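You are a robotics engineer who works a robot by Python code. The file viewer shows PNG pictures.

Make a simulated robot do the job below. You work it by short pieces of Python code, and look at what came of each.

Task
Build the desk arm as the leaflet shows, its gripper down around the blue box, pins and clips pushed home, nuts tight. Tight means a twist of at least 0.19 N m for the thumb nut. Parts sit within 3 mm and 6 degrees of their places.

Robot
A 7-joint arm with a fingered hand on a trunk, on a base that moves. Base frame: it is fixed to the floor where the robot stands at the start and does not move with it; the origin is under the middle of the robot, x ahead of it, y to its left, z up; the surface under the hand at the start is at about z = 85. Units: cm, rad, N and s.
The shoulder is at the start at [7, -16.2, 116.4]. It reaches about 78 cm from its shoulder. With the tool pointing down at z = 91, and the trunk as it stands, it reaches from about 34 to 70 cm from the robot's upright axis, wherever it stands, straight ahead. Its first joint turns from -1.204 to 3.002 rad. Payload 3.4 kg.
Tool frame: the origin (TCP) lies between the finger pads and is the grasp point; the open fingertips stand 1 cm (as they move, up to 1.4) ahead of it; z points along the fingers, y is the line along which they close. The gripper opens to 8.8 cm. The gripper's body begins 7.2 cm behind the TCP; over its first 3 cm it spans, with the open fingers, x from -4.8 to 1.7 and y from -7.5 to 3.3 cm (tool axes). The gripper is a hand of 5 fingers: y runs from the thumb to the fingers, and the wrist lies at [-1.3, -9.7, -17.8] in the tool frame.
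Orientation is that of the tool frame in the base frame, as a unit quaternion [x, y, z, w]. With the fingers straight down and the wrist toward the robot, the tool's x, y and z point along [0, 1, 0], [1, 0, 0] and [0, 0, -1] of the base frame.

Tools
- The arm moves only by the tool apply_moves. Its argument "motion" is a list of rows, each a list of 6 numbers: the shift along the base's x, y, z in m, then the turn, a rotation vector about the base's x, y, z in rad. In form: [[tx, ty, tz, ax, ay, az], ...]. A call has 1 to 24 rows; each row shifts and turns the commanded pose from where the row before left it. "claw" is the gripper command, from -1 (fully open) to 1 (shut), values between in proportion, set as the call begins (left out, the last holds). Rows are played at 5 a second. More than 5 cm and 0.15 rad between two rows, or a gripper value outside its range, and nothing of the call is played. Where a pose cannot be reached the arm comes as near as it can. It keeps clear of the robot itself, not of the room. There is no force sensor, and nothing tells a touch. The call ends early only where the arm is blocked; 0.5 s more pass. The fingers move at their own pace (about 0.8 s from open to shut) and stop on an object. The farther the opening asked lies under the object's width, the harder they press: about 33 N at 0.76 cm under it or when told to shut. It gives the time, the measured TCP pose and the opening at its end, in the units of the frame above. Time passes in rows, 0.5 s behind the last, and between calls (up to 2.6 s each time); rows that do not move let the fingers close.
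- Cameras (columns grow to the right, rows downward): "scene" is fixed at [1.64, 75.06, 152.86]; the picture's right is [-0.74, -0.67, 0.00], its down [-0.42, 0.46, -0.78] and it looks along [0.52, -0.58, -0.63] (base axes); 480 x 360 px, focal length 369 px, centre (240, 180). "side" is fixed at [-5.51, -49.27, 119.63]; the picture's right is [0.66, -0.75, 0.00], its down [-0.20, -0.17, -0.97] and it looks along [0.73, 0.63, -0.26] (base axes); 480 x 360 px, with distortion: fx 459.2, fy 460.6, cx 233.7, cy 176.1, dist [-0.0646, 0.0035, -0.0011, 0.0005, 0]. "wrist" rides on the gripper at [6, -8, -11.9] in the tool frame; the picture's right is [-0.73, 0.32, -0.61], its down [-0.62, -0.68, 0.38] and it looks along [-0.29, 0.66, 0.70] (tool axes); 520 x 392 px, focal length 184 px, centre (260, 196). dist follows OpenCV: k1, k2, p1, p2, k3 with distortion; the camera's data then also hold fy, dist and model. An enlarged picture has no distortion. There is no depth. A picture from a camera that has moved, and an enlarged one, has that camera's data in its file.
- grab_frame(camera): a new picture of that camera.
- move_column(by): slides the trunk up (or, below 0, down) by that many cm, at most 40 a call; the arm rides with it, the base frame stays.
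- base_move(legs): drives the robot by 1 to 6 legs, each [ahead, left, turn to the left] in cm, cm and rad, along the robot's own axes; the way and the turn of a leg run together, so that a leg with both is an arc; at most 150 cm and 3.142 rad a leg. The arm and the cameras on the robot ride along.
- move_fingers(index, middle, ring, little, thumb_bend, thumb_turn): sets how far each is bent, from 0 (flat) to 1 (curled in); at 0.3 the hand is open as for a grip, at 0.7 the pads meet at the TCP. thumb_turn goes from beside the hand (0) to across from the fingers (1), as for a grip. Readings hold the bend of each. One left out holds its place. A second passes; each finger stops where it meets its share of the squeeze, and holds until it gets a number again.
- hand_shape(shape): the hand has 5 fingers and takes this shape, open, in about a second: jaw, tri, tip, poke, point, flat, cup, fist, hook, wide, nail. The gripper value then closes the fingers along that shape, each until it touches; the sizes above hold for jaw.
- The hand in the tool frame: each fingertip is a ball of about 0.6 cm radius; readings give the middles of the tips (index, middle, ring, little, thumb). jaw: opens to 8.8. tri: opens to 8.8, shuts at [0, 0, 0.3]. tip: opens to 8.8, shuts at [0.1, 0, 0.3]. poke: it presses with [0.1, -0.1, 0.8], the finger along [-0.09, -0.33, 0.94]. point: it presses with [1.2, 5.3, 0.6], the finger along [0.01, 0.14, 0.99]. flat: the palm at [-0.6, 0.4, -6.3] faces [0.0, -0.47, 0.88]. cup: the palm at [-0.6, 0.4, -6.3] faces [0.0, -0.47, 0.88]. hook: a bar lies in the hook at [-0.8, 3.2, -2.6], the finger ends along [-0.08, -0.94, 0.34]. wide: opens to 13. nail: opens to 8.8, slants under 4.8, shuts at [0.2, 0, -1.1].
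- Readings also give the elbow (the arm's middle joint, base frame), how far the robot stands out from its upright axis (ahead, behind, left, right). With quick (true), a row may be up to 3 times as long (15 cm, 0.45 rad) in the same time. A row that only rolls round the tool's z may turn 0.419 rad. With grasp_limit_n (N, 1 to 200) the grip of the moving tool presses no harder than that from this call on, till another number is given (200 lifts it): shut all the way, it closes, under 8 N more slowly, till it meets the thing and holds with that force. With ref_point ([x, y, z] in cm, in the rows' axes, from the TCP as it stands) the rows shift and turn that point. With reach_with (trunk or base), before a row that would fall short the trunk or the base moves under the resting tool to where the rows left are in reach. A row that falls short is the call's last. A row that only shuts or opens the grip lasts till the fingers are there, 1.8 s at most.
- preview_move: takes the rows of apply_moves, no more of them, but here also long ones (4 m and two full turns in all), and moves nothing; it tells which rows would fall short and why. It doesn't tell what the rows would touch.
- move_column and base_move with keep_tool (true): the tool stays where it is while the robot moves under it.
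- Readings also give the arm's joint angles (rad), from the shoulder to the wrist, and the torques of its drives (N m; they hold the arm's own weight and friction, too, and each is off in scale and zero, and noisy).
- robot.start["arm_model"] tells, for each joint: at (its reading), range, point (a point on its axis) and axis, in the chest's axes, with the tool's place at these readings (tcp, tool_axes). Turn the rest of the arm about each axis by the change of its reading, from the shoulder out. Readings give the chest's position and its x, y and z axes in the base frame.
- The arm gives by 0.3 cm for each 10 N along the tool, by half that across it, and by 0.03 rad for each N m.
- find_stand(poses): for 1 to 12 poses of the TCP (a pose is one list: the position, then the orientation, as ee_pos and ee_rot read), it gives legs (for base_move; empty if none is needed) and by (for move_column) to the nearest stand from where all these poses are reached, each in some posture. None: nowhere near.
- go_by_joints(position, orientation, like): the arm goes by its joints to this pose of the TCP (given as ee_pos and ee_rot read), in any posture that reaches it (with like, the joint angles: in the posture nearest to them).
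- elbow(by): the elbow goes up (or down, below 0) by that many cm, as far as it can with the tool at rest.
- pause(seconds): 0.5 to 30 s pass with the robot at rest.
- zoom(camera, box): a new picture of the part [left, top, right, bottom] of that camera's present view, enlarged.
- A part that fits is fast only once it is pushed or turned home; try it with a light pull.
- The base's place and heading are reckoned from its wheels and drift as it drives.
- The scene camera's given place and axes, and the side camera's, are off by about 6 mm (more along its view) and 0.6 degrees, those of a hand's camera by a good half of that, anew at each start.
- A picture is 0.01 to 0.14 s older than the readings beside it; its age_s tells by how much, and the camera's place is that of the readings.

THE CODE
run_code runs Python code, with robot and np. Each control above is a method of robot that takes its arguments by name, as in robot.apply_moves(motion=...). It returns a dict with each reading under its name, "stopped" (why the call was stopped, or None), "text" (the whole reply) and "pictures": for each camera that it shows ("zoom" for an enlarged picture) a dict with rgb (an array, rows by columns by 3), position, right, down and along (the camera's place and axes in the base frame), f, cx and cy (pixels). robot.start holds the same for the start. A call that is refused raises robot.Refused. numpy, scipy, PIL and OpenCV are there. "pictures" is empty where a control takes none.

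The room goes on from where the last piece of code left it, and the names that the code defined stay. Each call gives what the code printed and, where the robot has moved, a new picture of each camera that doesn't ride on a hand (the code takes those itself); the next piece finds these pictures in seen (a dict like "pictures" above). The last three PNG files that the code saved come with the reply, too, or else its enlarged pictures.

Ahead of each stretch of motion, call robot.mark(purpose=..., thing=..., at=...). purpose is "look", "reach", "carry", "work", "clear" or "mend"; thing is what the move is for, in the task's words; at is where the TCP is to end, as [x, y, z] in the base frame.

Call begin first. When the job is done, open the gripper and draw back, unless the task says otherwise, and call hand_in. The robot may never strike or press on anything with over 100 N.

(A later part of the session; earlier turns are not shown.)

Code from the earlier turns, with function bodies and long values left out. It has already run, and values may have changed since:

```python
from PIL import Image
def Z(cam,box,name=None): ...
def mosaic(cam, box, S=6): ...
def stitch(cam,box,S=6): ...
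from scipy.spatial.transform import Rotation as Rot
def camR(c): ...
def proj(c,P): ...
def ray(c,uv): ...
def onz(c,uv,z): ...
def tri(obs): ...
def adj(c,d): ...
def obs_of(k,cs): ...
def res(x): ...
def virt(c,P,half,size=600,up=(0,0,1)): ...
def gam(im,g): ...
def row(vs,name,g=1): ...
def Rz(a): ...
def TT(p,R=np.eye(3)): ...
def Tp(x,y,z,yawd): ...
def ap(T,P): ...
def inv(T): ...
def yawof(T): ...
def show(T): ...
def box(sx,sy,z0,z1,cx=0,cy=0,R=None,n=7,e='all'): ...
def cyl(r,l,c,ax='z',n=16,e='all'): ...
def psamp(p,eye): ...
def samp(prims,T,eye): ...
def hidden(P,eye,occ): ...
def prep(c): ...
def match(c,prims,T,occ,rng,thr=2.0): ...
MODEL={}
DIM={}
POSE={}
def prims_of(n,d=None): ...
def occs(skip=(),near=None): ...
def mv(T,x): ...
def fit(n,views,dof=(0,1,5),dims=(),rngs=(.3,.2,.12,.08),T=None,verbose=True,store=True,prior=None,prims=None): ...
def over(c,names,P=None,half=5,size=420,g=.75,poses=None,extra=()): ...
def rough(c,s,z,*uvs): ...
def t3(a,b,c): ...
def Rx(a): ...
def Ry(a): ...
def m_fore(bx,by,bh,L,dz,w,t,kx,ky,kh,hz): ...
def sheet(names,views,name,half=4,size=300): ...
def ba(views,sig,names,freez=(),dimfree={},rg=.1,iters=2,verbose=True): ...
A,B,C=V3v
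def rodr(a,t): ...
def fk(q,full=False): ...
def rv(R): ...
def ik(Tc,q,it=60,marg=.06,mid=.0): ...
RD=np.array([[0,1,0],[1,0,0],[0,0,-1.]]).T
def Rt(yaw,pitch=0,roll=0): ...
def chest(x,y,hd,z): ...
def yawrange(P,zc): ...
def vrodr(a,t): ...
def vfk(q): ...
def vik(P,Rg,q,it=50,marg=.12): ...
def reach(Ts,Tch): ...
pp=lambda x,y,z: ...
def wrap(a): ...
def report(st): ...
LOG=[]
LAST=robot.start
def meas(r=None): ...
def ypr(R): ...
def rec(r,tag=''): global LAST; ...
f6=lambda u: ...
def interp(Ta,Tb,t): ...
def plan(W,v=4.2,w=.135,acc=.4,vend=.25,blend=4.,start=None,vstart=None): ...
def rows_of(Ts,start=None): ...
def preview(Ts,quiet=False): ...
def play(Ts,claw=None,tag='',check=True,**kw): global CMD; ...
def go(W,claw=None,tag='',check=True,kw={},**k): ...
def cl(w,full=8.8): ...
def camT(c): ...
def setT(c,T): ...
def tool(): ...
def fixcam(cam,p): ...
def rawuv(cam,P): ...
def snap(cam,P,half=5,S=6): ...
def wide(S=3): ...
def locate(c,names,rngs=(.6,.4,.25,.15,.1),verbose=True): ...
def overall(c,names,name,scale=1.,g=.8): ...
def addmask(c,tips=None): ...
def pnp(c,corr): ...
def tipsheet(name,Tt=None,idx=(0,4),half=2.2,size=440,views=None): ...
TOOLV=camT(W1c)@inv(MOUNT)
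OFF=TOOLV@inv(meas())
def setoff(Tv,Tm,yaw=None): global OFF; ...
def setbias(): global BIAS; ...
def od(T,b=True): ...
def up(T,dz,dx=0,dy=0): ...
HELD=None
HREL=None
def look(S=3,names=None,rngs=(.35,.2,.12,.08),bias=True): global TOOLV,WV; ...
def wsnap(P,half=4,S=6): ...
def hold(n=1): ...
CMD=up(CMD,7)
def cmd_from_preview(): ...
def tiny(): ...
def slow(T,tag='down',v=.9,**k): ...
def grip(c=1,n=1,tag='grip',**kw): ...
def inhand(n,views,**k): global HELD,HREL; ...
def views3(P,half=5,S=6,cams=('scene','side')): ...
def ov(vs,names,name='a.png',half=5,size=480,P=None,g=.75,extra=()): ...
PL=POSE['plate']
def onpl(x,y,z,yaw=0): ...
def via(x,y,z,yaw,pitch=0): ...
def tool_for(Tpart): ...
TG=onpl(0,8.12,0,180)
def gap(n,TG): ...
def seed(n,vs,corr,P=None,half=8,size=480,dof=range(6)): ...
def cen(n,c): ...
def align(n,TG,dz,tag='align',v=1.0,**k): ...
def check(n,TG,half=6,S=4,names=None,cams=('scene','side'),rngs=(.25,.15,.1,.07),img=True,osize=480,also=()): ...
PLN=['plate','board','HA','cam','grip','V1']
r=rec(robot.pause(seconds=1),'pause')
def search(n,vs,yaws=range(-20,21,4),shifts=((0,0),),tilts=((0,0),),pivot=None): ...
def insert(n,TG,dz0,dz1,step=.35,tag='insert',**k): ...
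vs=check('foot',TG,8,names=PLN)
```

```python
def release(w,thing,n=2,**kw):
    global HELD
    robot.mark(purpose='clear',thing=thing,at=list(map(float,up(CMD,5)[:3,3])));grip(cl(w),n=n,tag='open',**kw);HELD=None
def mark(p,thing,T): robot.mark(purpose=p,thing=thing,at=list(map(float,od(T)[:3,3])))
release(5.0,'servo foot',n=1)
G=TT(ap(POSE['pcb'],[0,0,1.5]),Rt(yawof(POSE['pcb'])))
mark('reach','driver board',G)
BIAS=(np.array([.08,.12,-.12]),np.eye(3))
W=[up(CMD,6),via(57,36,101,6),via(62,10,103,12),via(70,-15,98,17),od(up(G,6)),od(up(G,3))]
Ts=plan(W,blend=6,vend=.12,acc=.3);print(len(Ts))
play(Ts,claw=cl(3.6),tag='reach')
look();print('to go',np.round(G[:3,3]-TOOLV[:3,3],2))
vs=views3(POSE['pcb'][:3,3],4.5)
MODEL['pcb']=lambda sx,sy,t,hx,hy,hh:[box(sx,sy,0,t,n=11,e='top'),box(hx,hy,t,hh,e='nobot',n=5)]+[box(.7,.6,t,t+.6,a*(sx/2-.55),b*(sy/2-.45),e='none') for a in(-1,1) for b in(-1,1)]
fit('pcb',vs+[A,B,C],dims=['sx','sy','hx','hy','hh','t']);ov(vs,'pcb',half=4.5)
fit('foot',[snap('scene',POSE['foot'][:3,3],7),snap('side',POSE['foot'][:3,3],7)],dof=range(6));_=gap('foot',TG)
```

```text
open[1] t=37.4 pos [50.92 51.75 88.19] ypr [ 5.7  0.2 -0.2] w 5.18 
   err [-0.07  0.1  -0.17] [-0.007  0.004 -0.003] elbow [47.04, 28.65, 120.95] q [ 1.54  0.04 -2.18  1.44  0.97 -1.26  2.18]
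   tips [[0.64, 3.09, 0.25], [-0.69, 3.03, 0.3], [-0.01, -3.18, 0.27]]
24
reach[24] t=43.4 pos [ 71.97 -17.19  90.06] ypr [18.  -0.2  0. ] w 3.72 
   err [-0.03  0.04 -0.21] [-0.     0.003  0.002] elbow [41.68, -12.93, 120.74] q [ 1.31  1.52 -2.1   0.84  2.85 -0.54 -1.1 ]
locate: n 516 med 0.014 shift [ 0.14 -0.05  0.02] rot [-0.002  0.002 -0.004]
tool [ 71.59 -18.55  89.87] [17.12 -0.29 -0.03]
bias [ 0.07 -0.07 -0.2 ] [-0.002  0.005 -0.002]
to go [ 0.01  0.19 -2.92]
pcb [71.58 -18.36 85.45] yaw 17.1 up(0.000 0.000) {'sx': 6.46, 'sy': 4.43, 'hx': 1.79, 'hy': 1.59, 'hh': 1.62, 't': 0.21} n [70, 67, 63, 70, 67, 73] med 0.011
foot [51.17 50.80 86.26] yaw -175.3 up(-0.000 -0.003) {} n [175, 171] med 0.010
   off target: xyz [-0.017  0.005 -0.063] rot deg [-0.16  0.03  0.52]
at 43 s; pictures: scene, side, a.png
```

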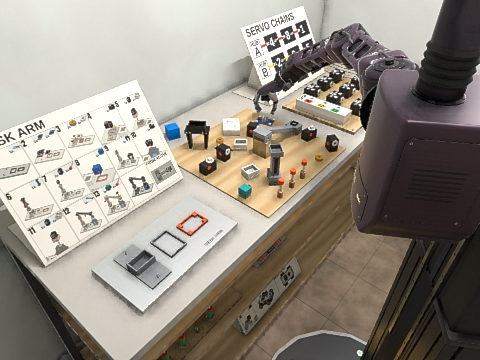

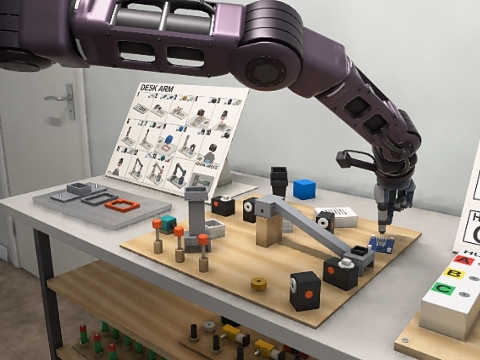

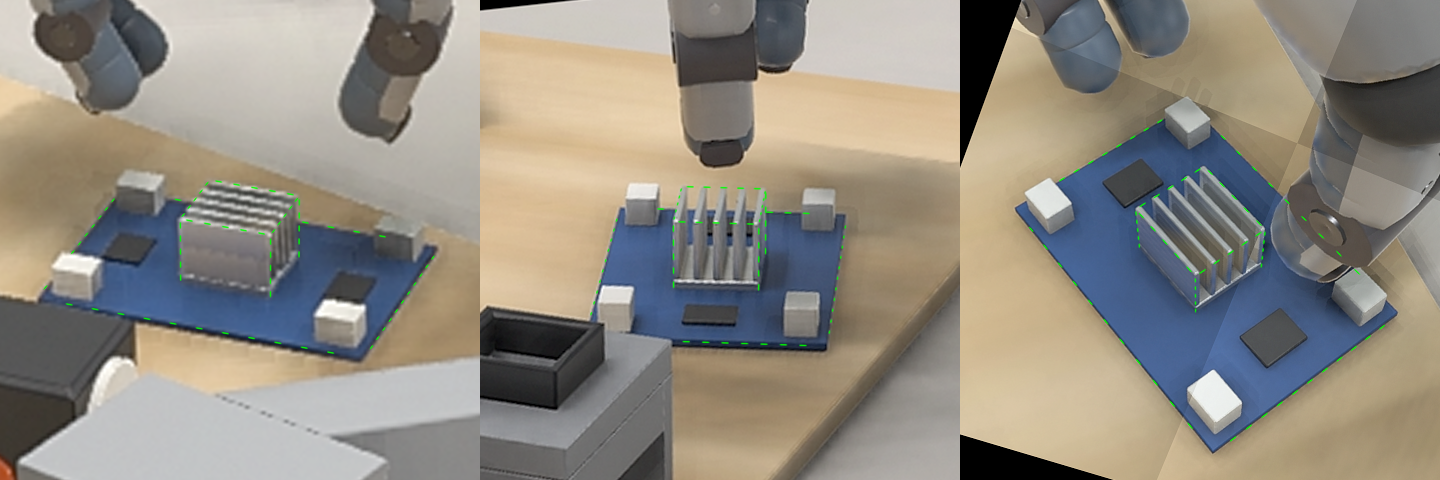

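```python
G=TT(ap(POSE['pcb'],[-.1*0,0,1.38]),Rt(yawof(POSE['pcb'])))
slow(G);grip(1,grasp_limit_n=10)
look();vs=views3(POSE['pcb'][:3,3],4.5);inhand('pcb',vs);ov(vs,'pcb',half=4.5)
```

```text
down[5] t=44.6 pos [ 71.91 -17.09  87.09] ypr [18.  -0.2  0. ] w 3.72 
   err [-0.08 -0.05 -0.14] [-0.003  0.007  0.002] elbow [42.4, -12.03, 118.23] q [ 0.68  1.44 -1.48  0.74  2.88 -0.55 -1.16]
grip[1] t=46.1 pos [ 71.91 -17.1   87.13] ypr [18.  -0.1 -0.1] w 1.52 
   err [-0.08 -0.06 -0.1 ] [-0.004  0.006  0.002] elbow [41.96, -11.62, 118.2] q [ 0.69  1.44 -1.49  0.74  2.88 -0.55 -1.16]
   tips [[0.75, 1.23, 0.3], [-0.67, 1.11, 0.28], [0.05, -1.62, 0.23]]
locate: n 427 med 0.014 shift [ 0.17  0.1  -0.01] rot [ 0.002  0.003 -0.004]
tool [ 71.54 -18.27  86.88] [17.12 -0.25  0.08]
bias [ 0.03  0.02 -0.15] [-0.002  0.009 -0.002]
pcb [71.28 -18.47 85.45] yaw 15.5 up(0.000 0.020) {} n [67, 53, 32] med 0.019
   in hand [-0.12 -0.3   1.43] tilt [0.002 0.02 ]
at 46 s; pictures: scene, side, a.png
```

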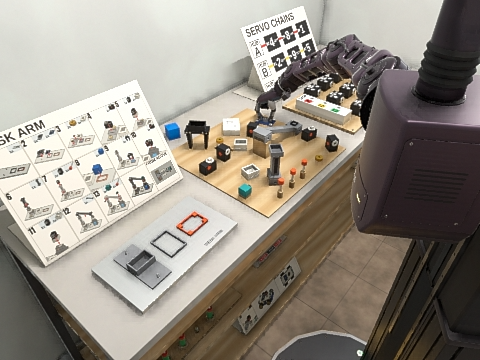

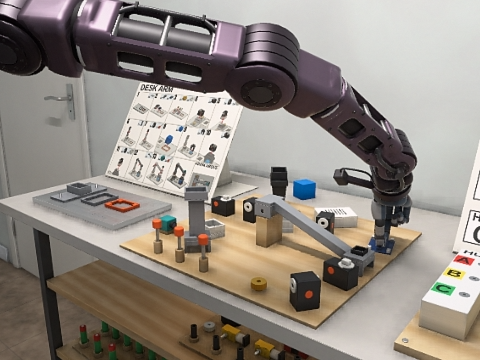

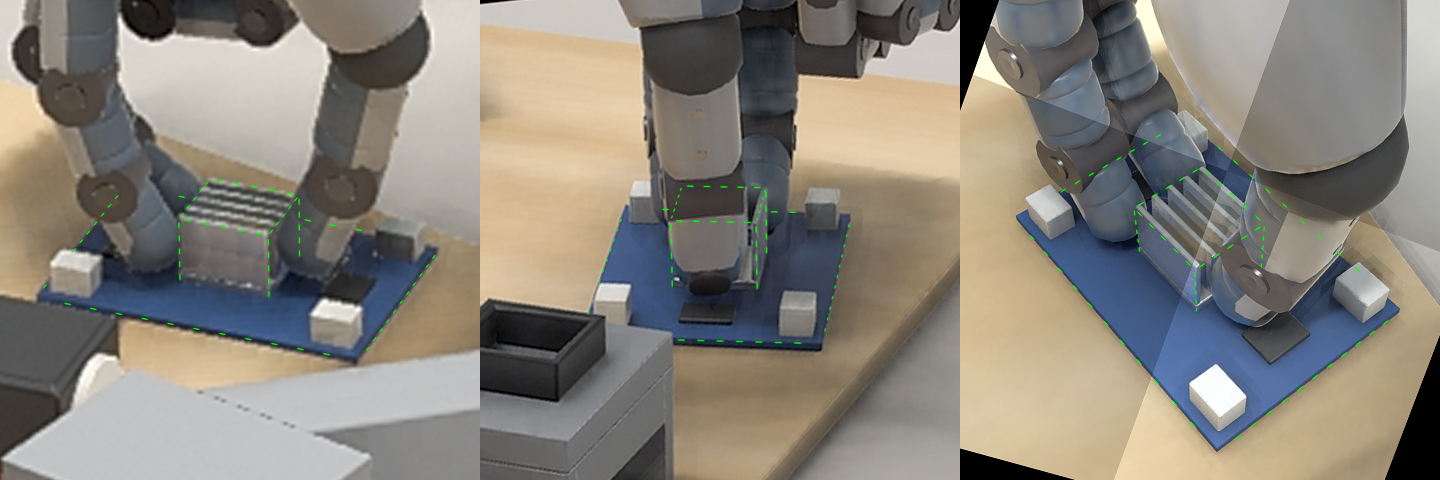

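```python
def carry(n,TG,vias,hover,thing,lift=5,bias=(.08,.12,-.12),top=4,tag='carry',**k):
    global BIAS
    W=[up(CMD,lift)];BIAS=(np.array(bias),np.eye(3));Ht=tool_for(up(TG,hover));print('hover',np.round(Ht[:3,3],2),np.round(ypr(Ht[:3,:3]),1))
    mark('carry',thing,tool_for(TG));W+=[via(*v) for v in vias]+[od(up(Ht,top)),od(Ht)]
    return play(plan(W,blend=6,vend=.12,acc=.3,**k),tag=tag)
TG=onpl(0,0,-.06)
carry('pcb',TG,[(68,-8,101,14),(61,14,103,10),(54,36,99,6)],1.4,'driver board')
PLN=['plate','board','foot','HA','cam','grip','V1']
vs=check('pcb',TG,4.5,6,names=PLN,also=['plate'])
```

```text
hover [52.03 42.82 89.1 ] [5.8 0.1 1.2]
carry[22] t=52.0 pos [51.81 43.83 89.23] ypr [6.5 0.  0.8] w 1.41 
   err [ 0.04  0.09 -0.19] [-0.006  0.     0.001] elbow [50.73, 22.48, 123.64] q [ 1.64  0.26 -2.26  1.8   0.86 -1.26  2.32]
locate: n 391 med 0.012 shift [0.22 0.14 0.14] rot [0.001 0.005 0.001]
tool [52.17 42.95 89.14] [ 5.9  -0.22  0.88]
bias [ 0.21  0.25 -0.09] [-0.005  0.005  0.002]
pcb [52.00 42.90 87.65] yaw -1.5 up(-0.003 -0.065) {} n [60, 60, 31] med 0.018
   in hand [-0.06 -0.17  1.49] tilt [-0.013 -0.049]
   off target: xyz [0.265 0.174 1.378] rot deg [ 3.72 -0.25 -5.65]
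   tips [[0.82, 1.2, 0.29], [-0.77, 0.97, 0.3], [0.06, -1.51, 0.16]]
at 52 s; pictures: scene, side, a.png
```

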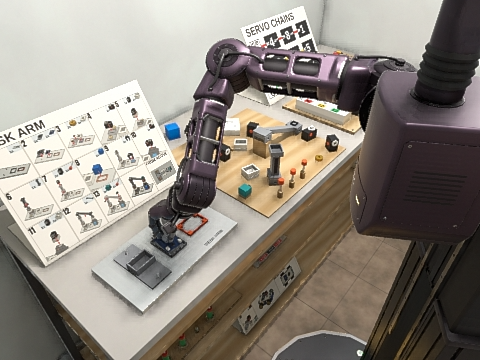

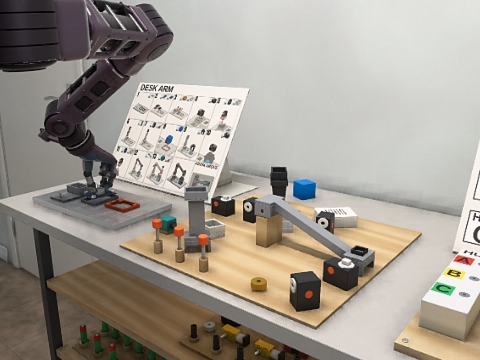

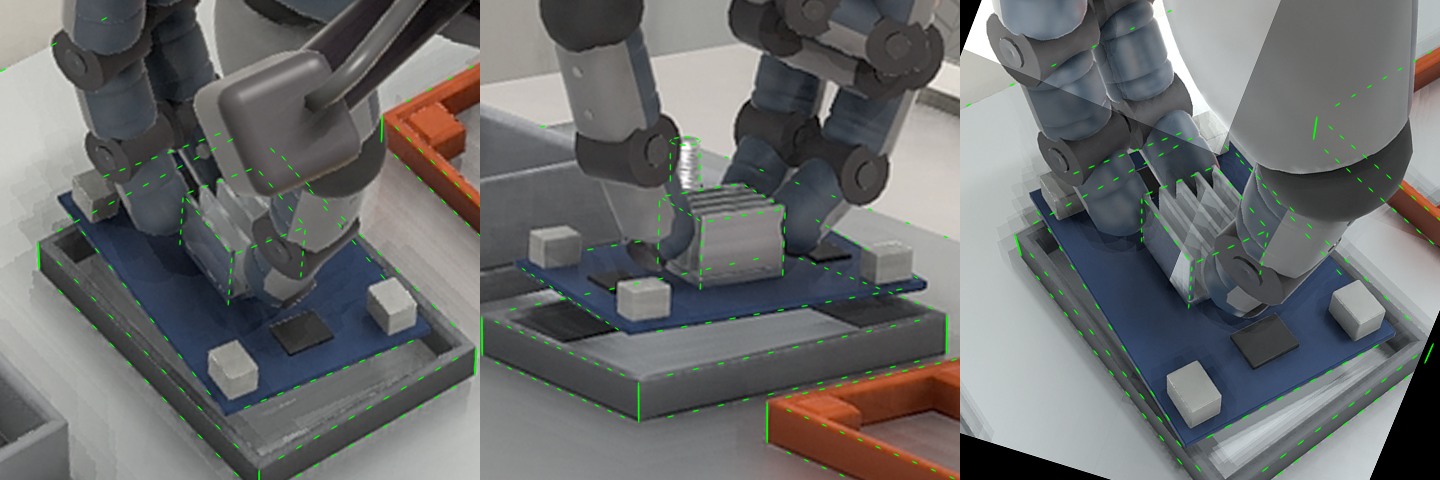

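```python
align('pcb',TG,1.08)
vs=check('pcb',TG,4.5,6,names=PLN,also=['plate'])
```

```text
align[3] t=53.0 pos [51.62 43.58 88.88] ypr [12.3 -0.7 -3.1] w 1.41 
   err [ 0.11 -0.08 -0.23] [-0.01   0.003  0.005] elbow [50.27, 23.08, 123.8] q [ 1.65  0.25 -2.29  1.8   0.87 -1.24  2.21]
locate: n 383 med 0.011 shift [0.09 0.17 0.1 ] rot [ 0.003 -0.001 -0.003]
tool [51.88 42.72 88.77] [11.5  -0.68 -2.96]
bias [ 0.19  0.09 -0.14] [-0.008  0.003  0.002]
pcb [51.73 42.54 87.27] yaw 3.8 up(0.000 0.004) {} n [64, 60, 32] med 0.019
   in hand [-0.07 -0.16  1.51] tilt [-0.011 -0.048]
   off target: xyz [-0.023 -0.165  1.001] rot deg [-0.23  0.02 -0.4 ]
   tips [[0.82, 1.2, 0.29], [-0.77, 0.97, 0.3], [0.06, -1.51, 0.16]]
at 53 s; pictures: scene, side, a.png
```

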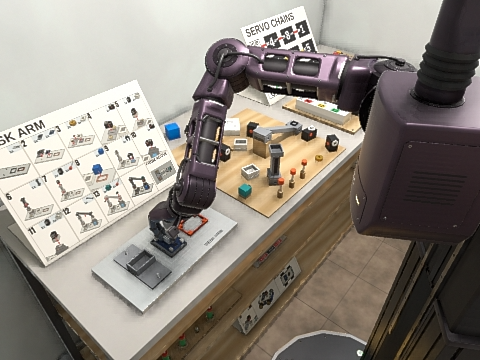

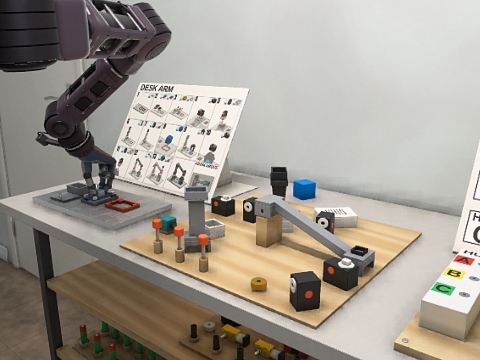

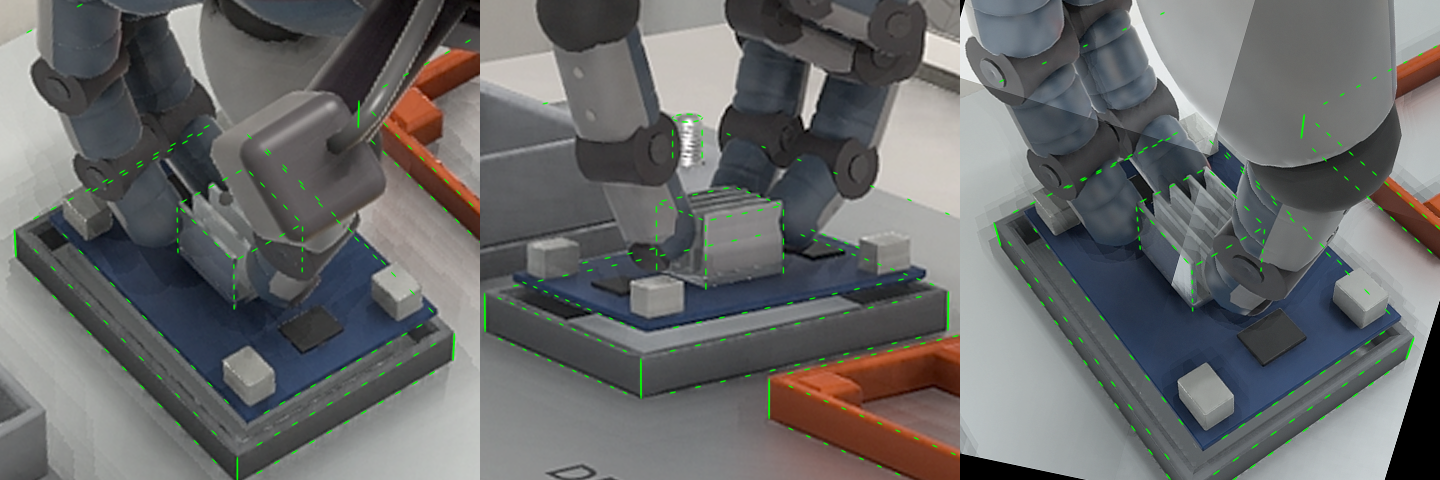

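```python
insert('pcb',TG,1.0,-.1,step=.25)
vs=check('pcb',TG,4.5,6,names=PLN,also=['plate']);print(LAST['joint torques'],LOG[-2][1]['joint torques'])
```

```text
insert[6] t=54.7 pos [51.58 43.89 88.11] ypr [12.6 -0.6 -2.4] w 1.40 
   err [0.07 0.07 0.1 ] [-0.002  0.004  0.003] elbow [50.31, 23.37, 123.23] q [ 1.64  0.23 -2.31  1.78  0.85 -1.21  2.24]
locate: n 385 med 0.010 shift [0.09 0.11 0.07] rot [ 0.    -0.    -0.002]
tool [51.84 42.95 87.99] [11.84 -0.59 -2.38]
bias [0.14 0.17 0.17] [-0.001  0.004  0.001]
pcb [51.69 42.73 86.62] yaw 3.8 up(0.078 0.009) {} n [37, 42, 21] med 0.008
   in hand [-0.13 -0.19  1.37] tilt [ 0.068 -0.048]
   off target: xyz [-0.056  0.026  0.357] rot deg [-0.21  4.5  -0.36]
   tips [[0.72, 1.17, 0.26], [-0.73, 1.17, 0.32], [-0.02, -1.4, 0.18]]
[11.36, -1.01, 3.11, 0.19, 0.06, 0.12, 0.03] [14.25, 0.06, 3.78, -0.38, -0.37, -0.42, 0.1]
at 55 s; pictures: scene, side, a.png
```

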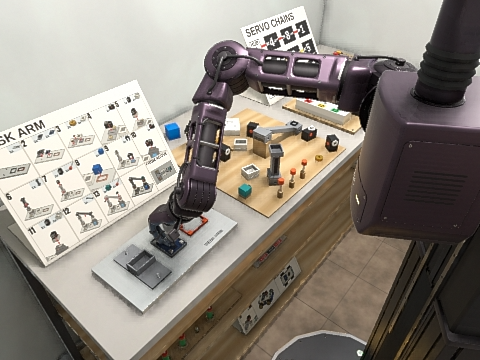

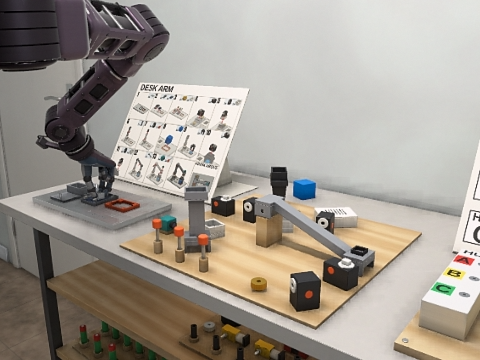

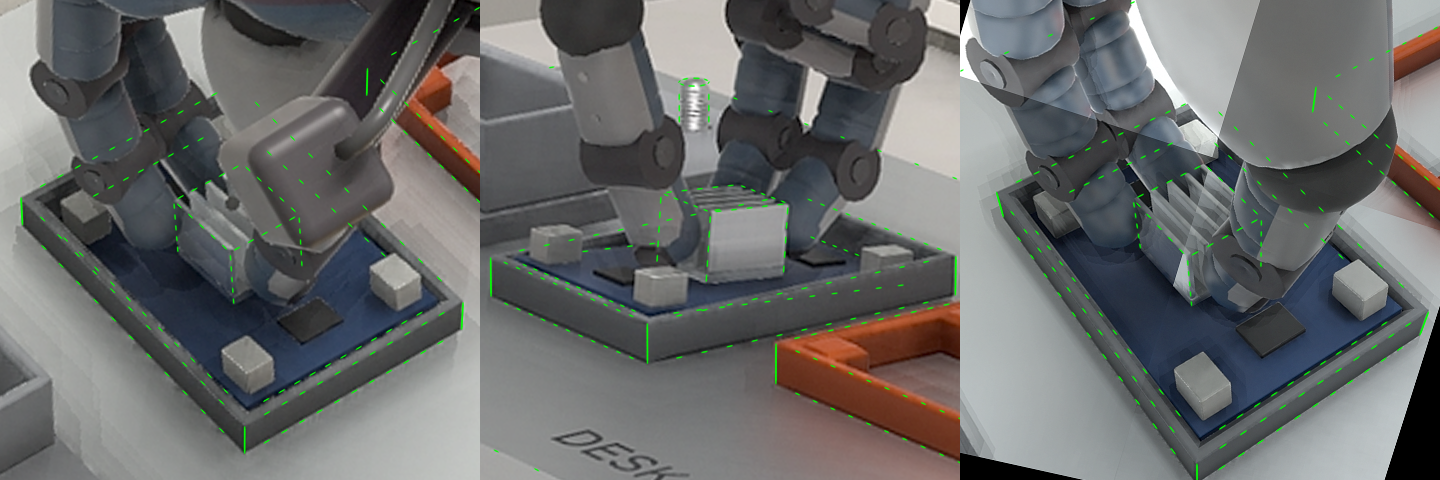

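```python
def rel(steps,tag='rel',claw=None,**kw):
    Ts=[];T=CMD.copy();Rp=OFF[:3,:3].T@PL[:3,:3]
    for s in steps:
        T=T.copy();T[:3,3]+=Rp@np.array(s[:3],float)
        if len(s)>3: T[:3,:3]=Rot.from_rotvec(Rp@np.radians(s[3:6])).as_matrix()@T[:3,:3]
        Ts.append(T)
    return play(Ts,claw=claw,tag=tag,**kw)
def wrench(r0,r1=None):
    """force on the hand from the change of joint torques (N, base frame)"""
    r1=r1 or LAST;q=np.array(r1['joint angles']);T,ax,pt=fk(q,True);Rc=np.array(r1['chest axes']).T
    Jv=np.cross(ax,T[:3,3]-pt)/100;dt=np.array(r1['joint torques'])-np.array(r0['joint torques']);w=np.array([1,1,1,1,3,3,3.])
    F=np.linalg.lstsq(Jv*w[:,None],-dt*w,rcond=None)[0];return np.round(Rc@F,1)
R0=LOG[-2][1];print('force',wrench(R0))
mark('work','driver board',tool_for(TG))
rel([(.08,0,.3),(.1,0,0),(0,0,-.2),(0,0,-.15),(0,0,-.1)])
print('force',wrench(R0))
vs=check('pcb',TG,4.5,6,names=PLN,also=['plate'])
```

```text
force [ 1.3 -0.8  5.9]
rel[5] t=56.2 pos [51.6  44.12 87.89] ypr [12.7 -0.6 -2.4] w 1.23 
   err [-0.09  0.29  0.03] [-0.002  0.004  0.005] elbow [50.42, 23.24, 123.25] q [ 1.63  0.24 -2.31  1.77  0.84 -1.2   2.23]
force [-0.5 -0.   4.5]
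locate: n 382 med 0.011 shift [ 0.21 -0.05 -0.01] rot [ 0.    -0.001 -0.004]
tool [51.99 43.01 87.69] [11.89 -0.56 -2.37]
bias [0.11 0.21 0.02] [-0.001  0.003  0.002]
pcb [51.70 42.74 86.33] yaw 3.8 up(0.061 0.005) {} n [22, 27, 8] med 0.015
   in hand [-0.14 -0.32  1.37] tilt [ 0.051 -0.049]
   off target: xyz [-0.04   0.037  0.067] rot deg [-0.03  3.53 -0.42]
   tips [[0.57, 1.15, 0.25], [-0.84, 1.04, 0.37], [0.02, -1.51, 0.33]]
at 56 s; pictures: scene, side, a.png
```

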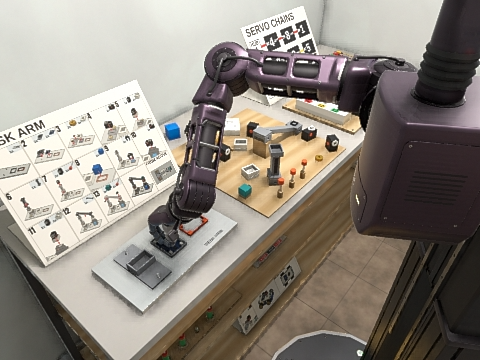

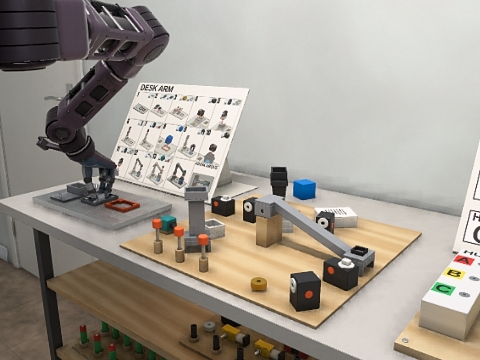

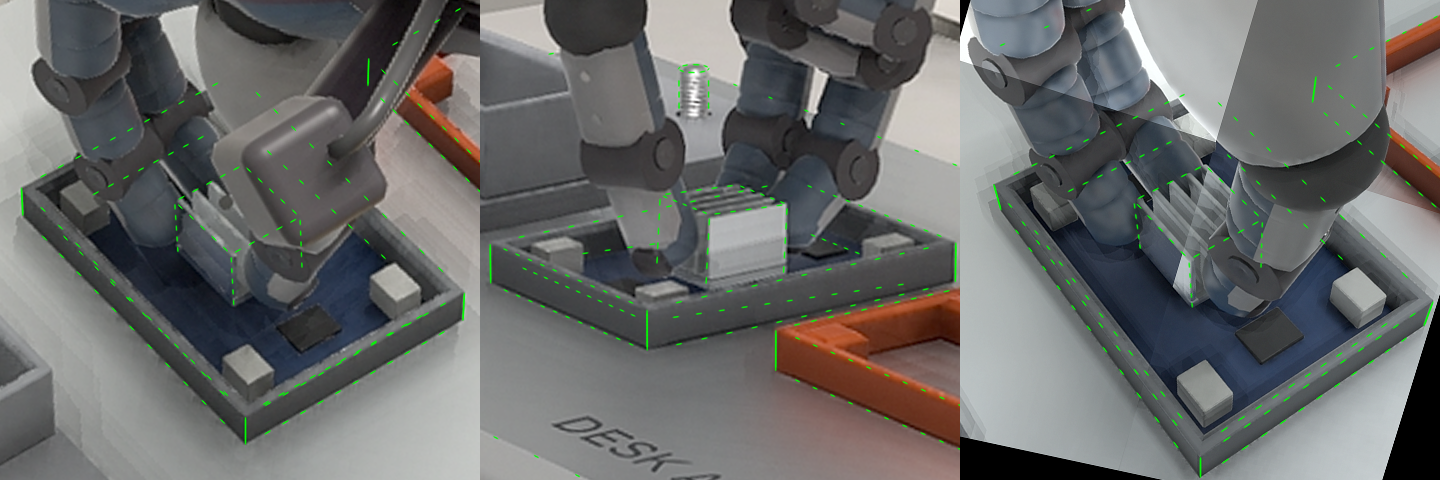

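```python
_hidden=hidden
def hidden(P,eye,occ): return _hidden(P,eye,[([p for p in pr if not p.get('noocc')],T) for pr,T in occ])
def hollow(sx,sy,z0,z1,cx=0,cy=0,w=.3,n=9,floor=None,e='all'):
    b=box(sx,sy,z0,z1,cx,cy,n=n,e=e);b['noocc']=True
    o=[b]+[box(w,sy,z0,z1,cx+s*(sx-w)/2,cy,e='none') for s in(-1,1)]+[box(sx,w,z0,z1,cx,cy+s*(sy-w)/2,e='none') for s in(-1,1)]
    if floor: o.append(box(sx,sy,z0,floor,cx,cy,e='none'))
    return o
MODEL['plate']=lambda sx,sy,t,gy,gsx,gsy,gh,oy,osx,osy,oh,sty,stx,sth,gx,ox:[box(sx,sy,-t,0,n=21,e='nobot')]+hollow(gsx,gsy,0,gh,gx,gy,n=11,e='nobot')+hollow(osx,osy,0,oh,ox,oy,n=11,e='nobot')+[cyl(.3,sth,(stx,sty,sth/2),n=8),cyl(.3,sth,(-stx,sty,sth/2),n=8)]
MODEL['pcb']=lambda sx,sy,t,hx,hy,hh:[box(sx,sy,0,t,n=11,e='none'),box(hx,hy,t,hh,e='nobot',n=5)]+[box(.7,.6,t,t+.55,a*2.65,b*1.72,e='nobot',n=3) for a in(-1,1) for b in(-1,1)]
rel([(0,0,-.2),(0,0,-.2)],tag='press');print('force',wrench(R0))
rel([(0,0,.3),(0,0,.3),(0,0,.3)],tag='pull');print('force',wrench(R0))
look(names=PLN,bias=False);POSE['pcb']=TG.copy();vs=views3(TG[:3,3],4.5);fit('pcb',vs,dof=range(6),rngs=(.2,.12,.08));gap('pcb',TG);ov(vs,'pcb',half=4.5)
```

```text
press[2] t=56.8 pos [51.72 43.91 87.7 ] ypr [12.6 -0.4 -2.4] w 1.39 
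   err [0.03 0.08 0.24] [-0.001  0.001  0.003] elbow [50.35, 23.2, 123.03] q [ 1.62  0.23 -2.31  1.76  0.84 -1.2   2.23]
force [-1.  -2.2 11.8]
pull[3] t=57.7 pos [51.72 43.94 88.25] ypr [12.7 -0.5 -2.5] w 1.28 
   err [ 0.03  0.11 -0.11] [-0.003  0.002  0.005] elbow [50.05, 23.13, 123.28] q [ 1.64  0.24 -2.3   1.77  0.85 -1.21  2.22]
force [-1.3 -0.4  0.6]
locate: n 350 med 0.011 shift [ 0.13  0.09 -0.01] rot [ 0.     0.003 -0.003]
tool [51.99 42.97 88.02] [11.92 -0.68 -2.42]
pcb [51.75 42.70 86.24] yaw 4.1 up(0.005 0.002) {} n [97, 57, 51] med 0.034
   off target: xyz [ 0.009 -0.011 -0.03 ] rot deg [-0.1   0.27 -0.05]
at 58 s; pictures: scene, side, a.png
```

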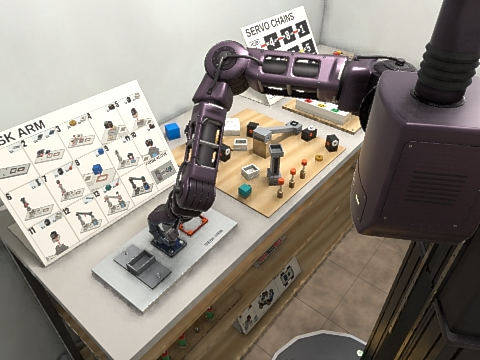

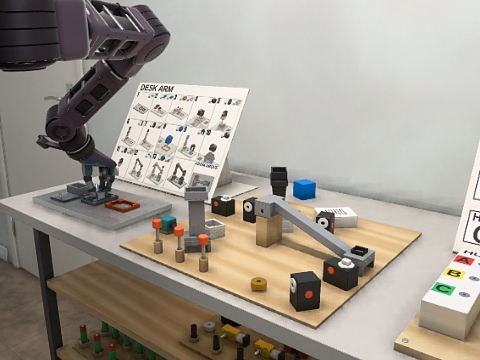

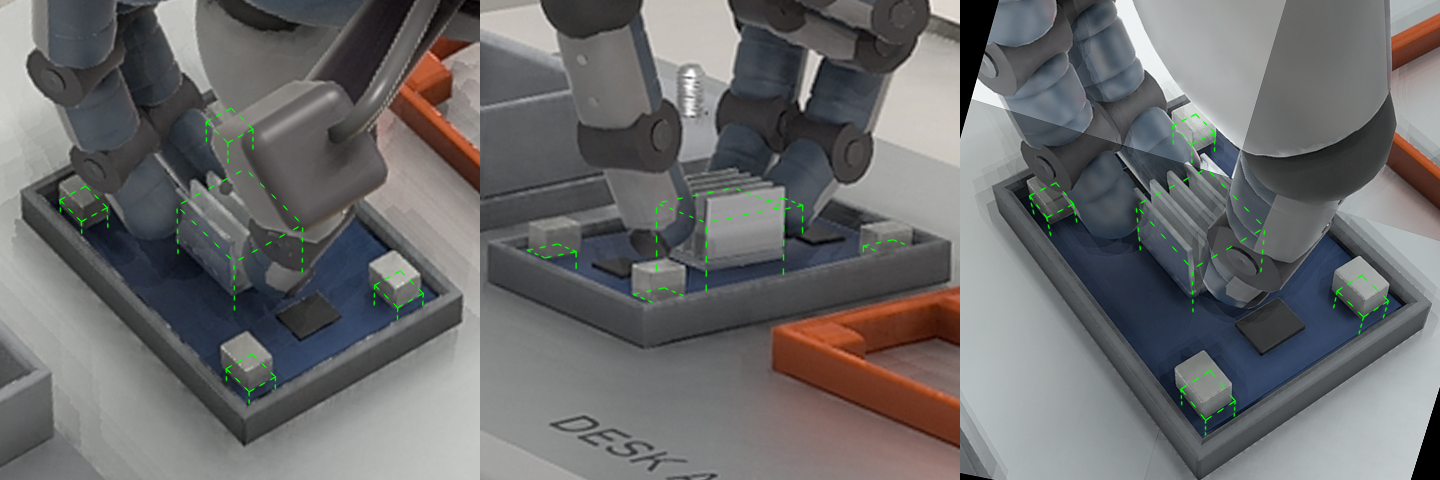

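```python
POSE['pcb']=up(TG,.45);fit('pcb',vs,dof=range(6),rngs=(.2,.12,.08));gap('pcb',TG)
rel([(0,0,-.3)]*5,tag='press',claw=1,grasp_limit_n=16);print('force',wrench(R0))
look(names=PLN,bias=False);POSE['pcb']=TG.copy();vs=views3(TG[:3,3],4.5);fit('pcb',vs,dof=range(6),rngs=(.2,.12,.08));gap('pcb',TG);ov(vs,'pcb',half=4.5)
```

```text
pcb [51.77 42.71 86.67] yaw 3.5 up(0.033 0.011) {} n [104, 99, 57] med 0.020
   off target: xyz [0.025 0.003 0.407] rot deg [-0.53  1.93 -0.72]
press[5] t=59.2 pos [51.61 43.98 87.57] ypr [12.7 -0.2 -2.5] w 1.20 
   err [-0.08  0.15  0.71] [-0.002 -0.004  0.006] elbow [50.13, 23.26, 122.82] q [ 1.61  0.24 -2.3   1.75  0.83 -1.21  2.22]
force [-2.4 -1.5 21. ]
locate: n 347 med 0.012 shift [0.15 0.05 0.14] rot [ 0.004  0.004 -0.003]
tool [51.89 43.03 87.45] [11.98 -0.39 -2.21]
pcb [51.76 42.71 86.33] yaw 3.4 up(0.011 0.001) {} n [96, 88, 46] med 0.022
   off target: xyz [ 0.014 -0.002  0.062] rot deg [-0.01  0.65 -0.83]
at 59 s; pictures: scene, side, a.png
```

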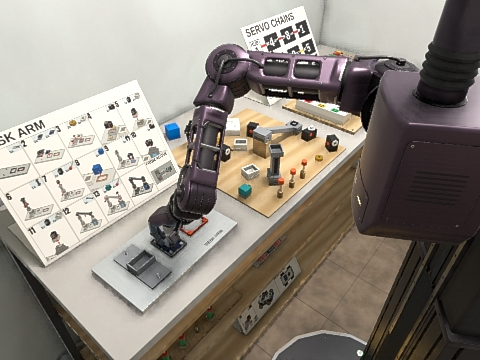

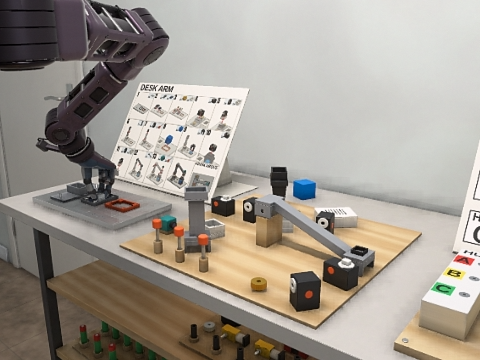

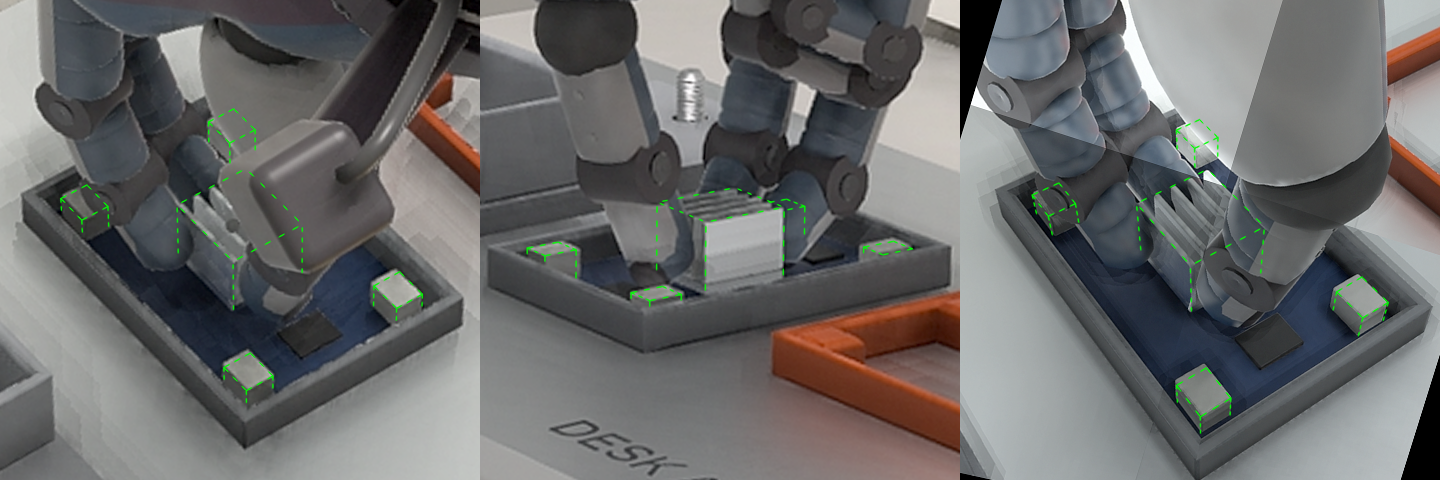

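```python
rel([(0,0,.45)]*3,tag='pull',claw=1,grasp_limit_n=10);print('force',wrench(R0))
look(names=PLN,bias=False);vs=views3(TG[:3,3],4.5);fit('pcb',vs,dof=range(6),rngs=(.3,.2,.12,.08));gap('pcb',TG);ov(vs,'pcb',half=4.5)
```

```text
pull[3] t=60.3 pos [51.59 43.89 88.02] ypr [12.9 -0.7 -2.5] w 1.22 
   err [-0.1   0.06 -0.19] [-0.003  0.005  0.008] elbow [50.28, 23.03, 122.8] q [ 1.63  0.25 -2.29  1.77  0.84 -1.22  2.22]
force [-2.9 -0.4  2.1]
locate: n 350 med 0.012 shift [0.16 0.14 0.04] rot [ 0.001  0.003 -0.004]
tool [51.88 42.97 87.84] [12.04 -0.82 -2.37]
pcb [51.77 42.72 86.57] yaw 5.2 up(0.042 -0.065) {} n [106, 90, 53] med 0.027
   off target: xyz [0.024 0.016 0.307] rot deg [3.93 2.1  0.92]
at 60 s; pictures: scene, side, a.png
```

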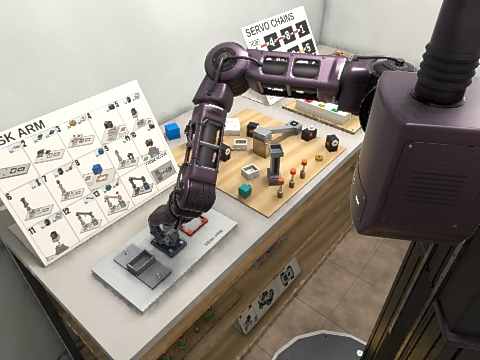

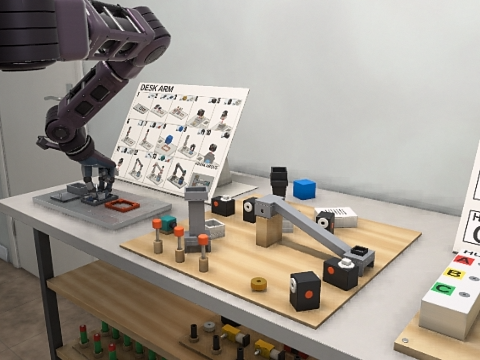

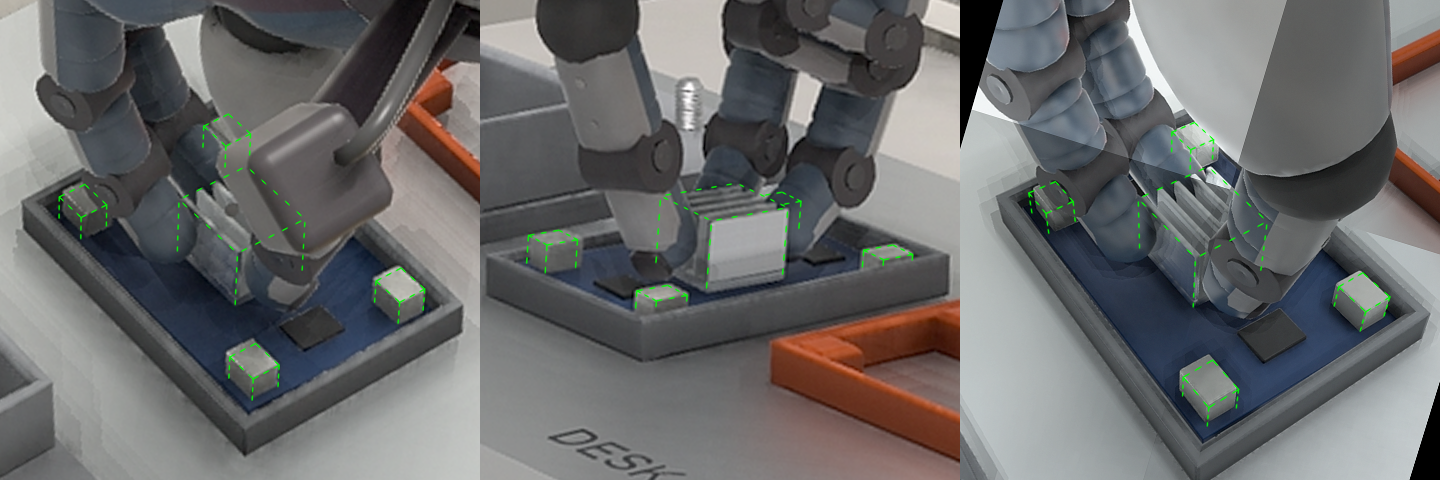

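```python
rel([(0,0,-.2),(0,0,-.2)],tag='set');release(3.0,'driver board',n=1)
def chestT(): return TT(LAST['chest position'],Rz(LAST['robot x, y, heading'][2]))
for nm,P in (('s1',ap(PL,[-5.2,8.12,2])),('s2',ap(PL,[5.2,8.12,2]))):
    ys=np.arange(-90,241,10);ok=reach([od(TT(P,Rt(y)),False) for y in ys],chestT());print(nm,ys[ok])
G=TT(ap(POSE['n1'],[0,0,1.22]),Rt(95))
mark('reach','thumb nut',G);BIAS=(np.array([.08,.12,-.15]),np.eye(3))
def reachto(G,vias,hover,w,lift=5,top=3,**k):
    W=[up(CMD,lift)]+[via(*v) for v in vias]+[od(up(G,hover+top)),od(up(G,hover))]
    play(plan(W,blend=6,vend=.12,acc=.3,**k),claw=cl(w),tag='reach');look();print('to go',np.round(G[:3,3]-TOOLV[:3,3],2))
reachto(G,[(56,32,101,25),(57,10,103,60),(47,-9,100,90)],3,4.2)
POSE['pcb']=TG.copy();vs=[snap(c,TG[:3,3],4.5) for c in('scene','side')];fit('pcb',vs,dof=range(6),rngs=(.2,.12,.08));gap('pcb',TG)
v2=views3(POSE['n1'][:3,3],3);fit('n1',v2,dof=(0,1))
Image.fromarray(np.hstack([over(vs[0],'pcb',half=4.5,size=400)]+[over(c,'n1',half=3,size=400) for c in v2])).save('a.png')
```

```text
set[2] t=61.0 pos [51.54 43.99 87.75] ypr [12.7 -0.6 -2.4] w 1.27 
   err [-0.15  0.16 -0.06] [-0.002  0.004  0.005] elbow [50.3, 23.31, 122.99] q [ 1.62  0.24 -2.29  1.77  0.84 -1.21  2.22]
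open[1] t=62.5 pos [51.48 43.82 87.66] ypr [12.7 -0.6 -2.4] w 2.99 
   err [-0.21 -0.01 -0.15] [-0.002  0.004  0.005] elbow [50.17, 22.82, 123.19] q [ 1.62  0.24 -2.3   1.77  0.83 -1.22  2.22]
   tips [[0.68, 1.73, 0.13], [-0.78, 2.15, 0.27], [-0.07, -2.19, 0.24]]
s1 [-20 -10   0  10  20  30  40  50  60  70  80  90 100 110 120 130 140 150 160 170]
s2 [-30 -20 -10   0  10  20  30  40  50  60  70  80  90 100 110 120 130]
reach[21] t=67.6 pos [ 44.5 -10.1  89.8] ypr [95.6  0.1 -0.5] w 4.23 
   err [-0.03  0.01 -0.22] [ 0.002 -0.008 -0.   ] elbow [24.55, -19.9, 121.88] q [ 1.59  2.14 -2.15  1.69  2.22 -1.09 -1.9 ]
locate: n 1072 med 0.026 shift [0.1  0.05 0.1 ] rot [-0.001  0.004 -0.002]
tool [ 44.17 -11.02  89.68] [94.85  0.07 -0.24]
bias [ 0.05  0.04 -0.15] [ 0.001 -0.004 -0.003]
to go [ 0.03  0.08 -3.  ]
pcb [51.76 42.74 86.36] yaw 4.1 up(0.003 0.002) {} n [112, 93] med 0.018
   off target: xyz [0.023 0.029 0.088] rot deg [-0.1   0.16 -0.07]
n1 [44.21 -10.93 85.45] yaw 1.4 up(0.000 0.000) {} n [39, 40, 40] med 0.007
at 68 s; pictures: scene, side, a.png
```

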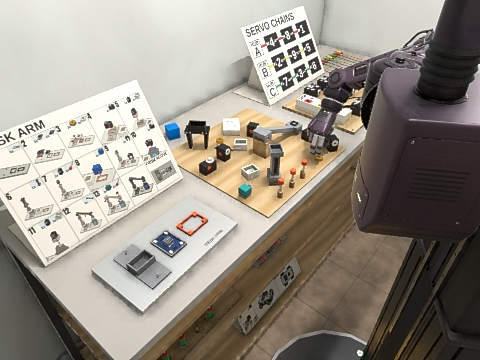

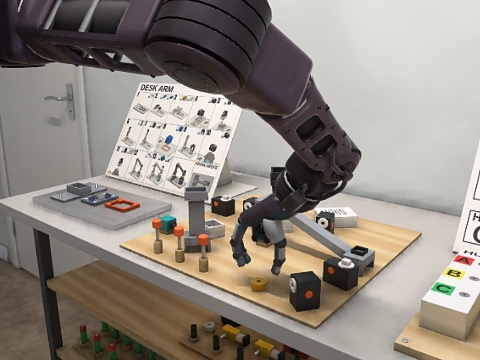

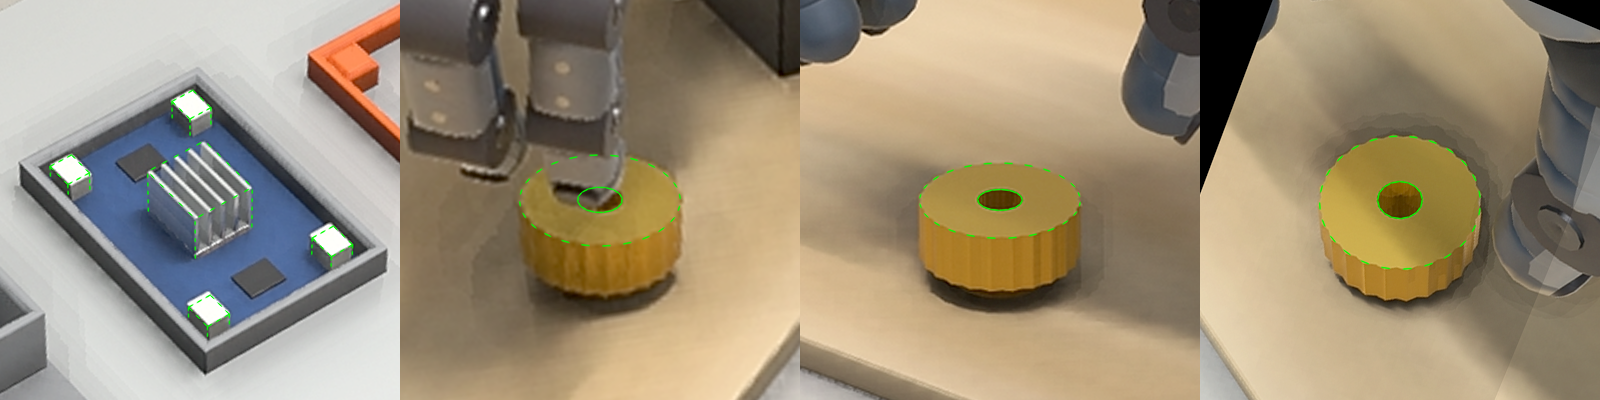

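```python
MODEL['nut']=lambda r,h,z0:[cyl(r,h-z0,(0,0,(h+z0)/2),n=24),cyl(.33,.01,(0,0,h),e='top')];DIM['nut']['z0']=.45
fit('n1',v2,dof=(0,1),dims=['z0','h','r'])
def gpose(n,z,yaw,dy=.15,dx=0,dxy=(0,0)):
    R=Rt(yaw);return TT(ap(POSE[n],[dxy[0],dxy[1],z])+R@[dx,dy,0],R)
G=gpose('n1',1.22,95);slow(G);grip(1,grasp_limit_n=10)
def inhand_round(n,vs,**k):
    global HELD,HREL
    fit(n,vs,dof=range(5),**k);HELD=n;HREL=inv(TOOLV)@POSE[n];print('   in hand',np.round(HREL[:3,3],2),'tilt',np.round((RD@HREL[:3,:3])[:2,2],3))
look();vs=views3(POSE['n1'][:3,3],3);POSE['n1']=TT(POSE['n1'][:3,3],Rz(np.radians(95)));inhand_round('n1',vs);ov(vs,'n1',half=3,size=400)
```

```text
n1 [44.20 -10.94 85.45] yaw 1.4 up(0.000 0.000) {'z0': 0.49, 'h': 1.39, 'r': 1.21} n [61, 63, 59] med 0.006
down[5] t=69.0 pos [44.54 -9.79 86.82] ypr [96.1 -0.1  0. ] w 4.23 
   err [-0.    0.09 -0.2 ] [-0.    -0.004  0.005] elbow [25.8, -19.73, 120.62] q [ 1.66  2.09 -2.29  1.63  2.23 -1.04 -1.95]
grip[1] t=70.5 pos [44.52 -9.81 86.81] ypr [96.1 -0.2  0. ] w 1.85 
   err [-0.02  0.07 -0.21] [-0.002 -0.004  0.005] elbow [25.8, -19.73, 120.62] q [ 1.66  2.1  -2.29  1.63  2.23 -1.04 -1.95]
   tips [[0.72, 1.32, 0.25], [-0.78, 1.31, 0.27], [-0.02, -1.73, 0.15]]
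locate: n 1030 med 0.026 shift [0.07 0.03 0.09] rot [ 0.001  0.002 -0.002]
tool [ 44.18 -10.72  86.7 ] [95.34 -0.14  0.11]
bias [ 0.04  0.11 -0.12] [-0.001 -0.002  0.003]
n1 [44.16 -10.89 85.46] yaw 95.0 up(0.011 -0.001) {} n [59, 59, 28] med 0.011
   in hand [ 0.03 -0.16  1.25] tilt [-0.004 -0.009]
at 71 s; pictures: scene, side, a.png
```

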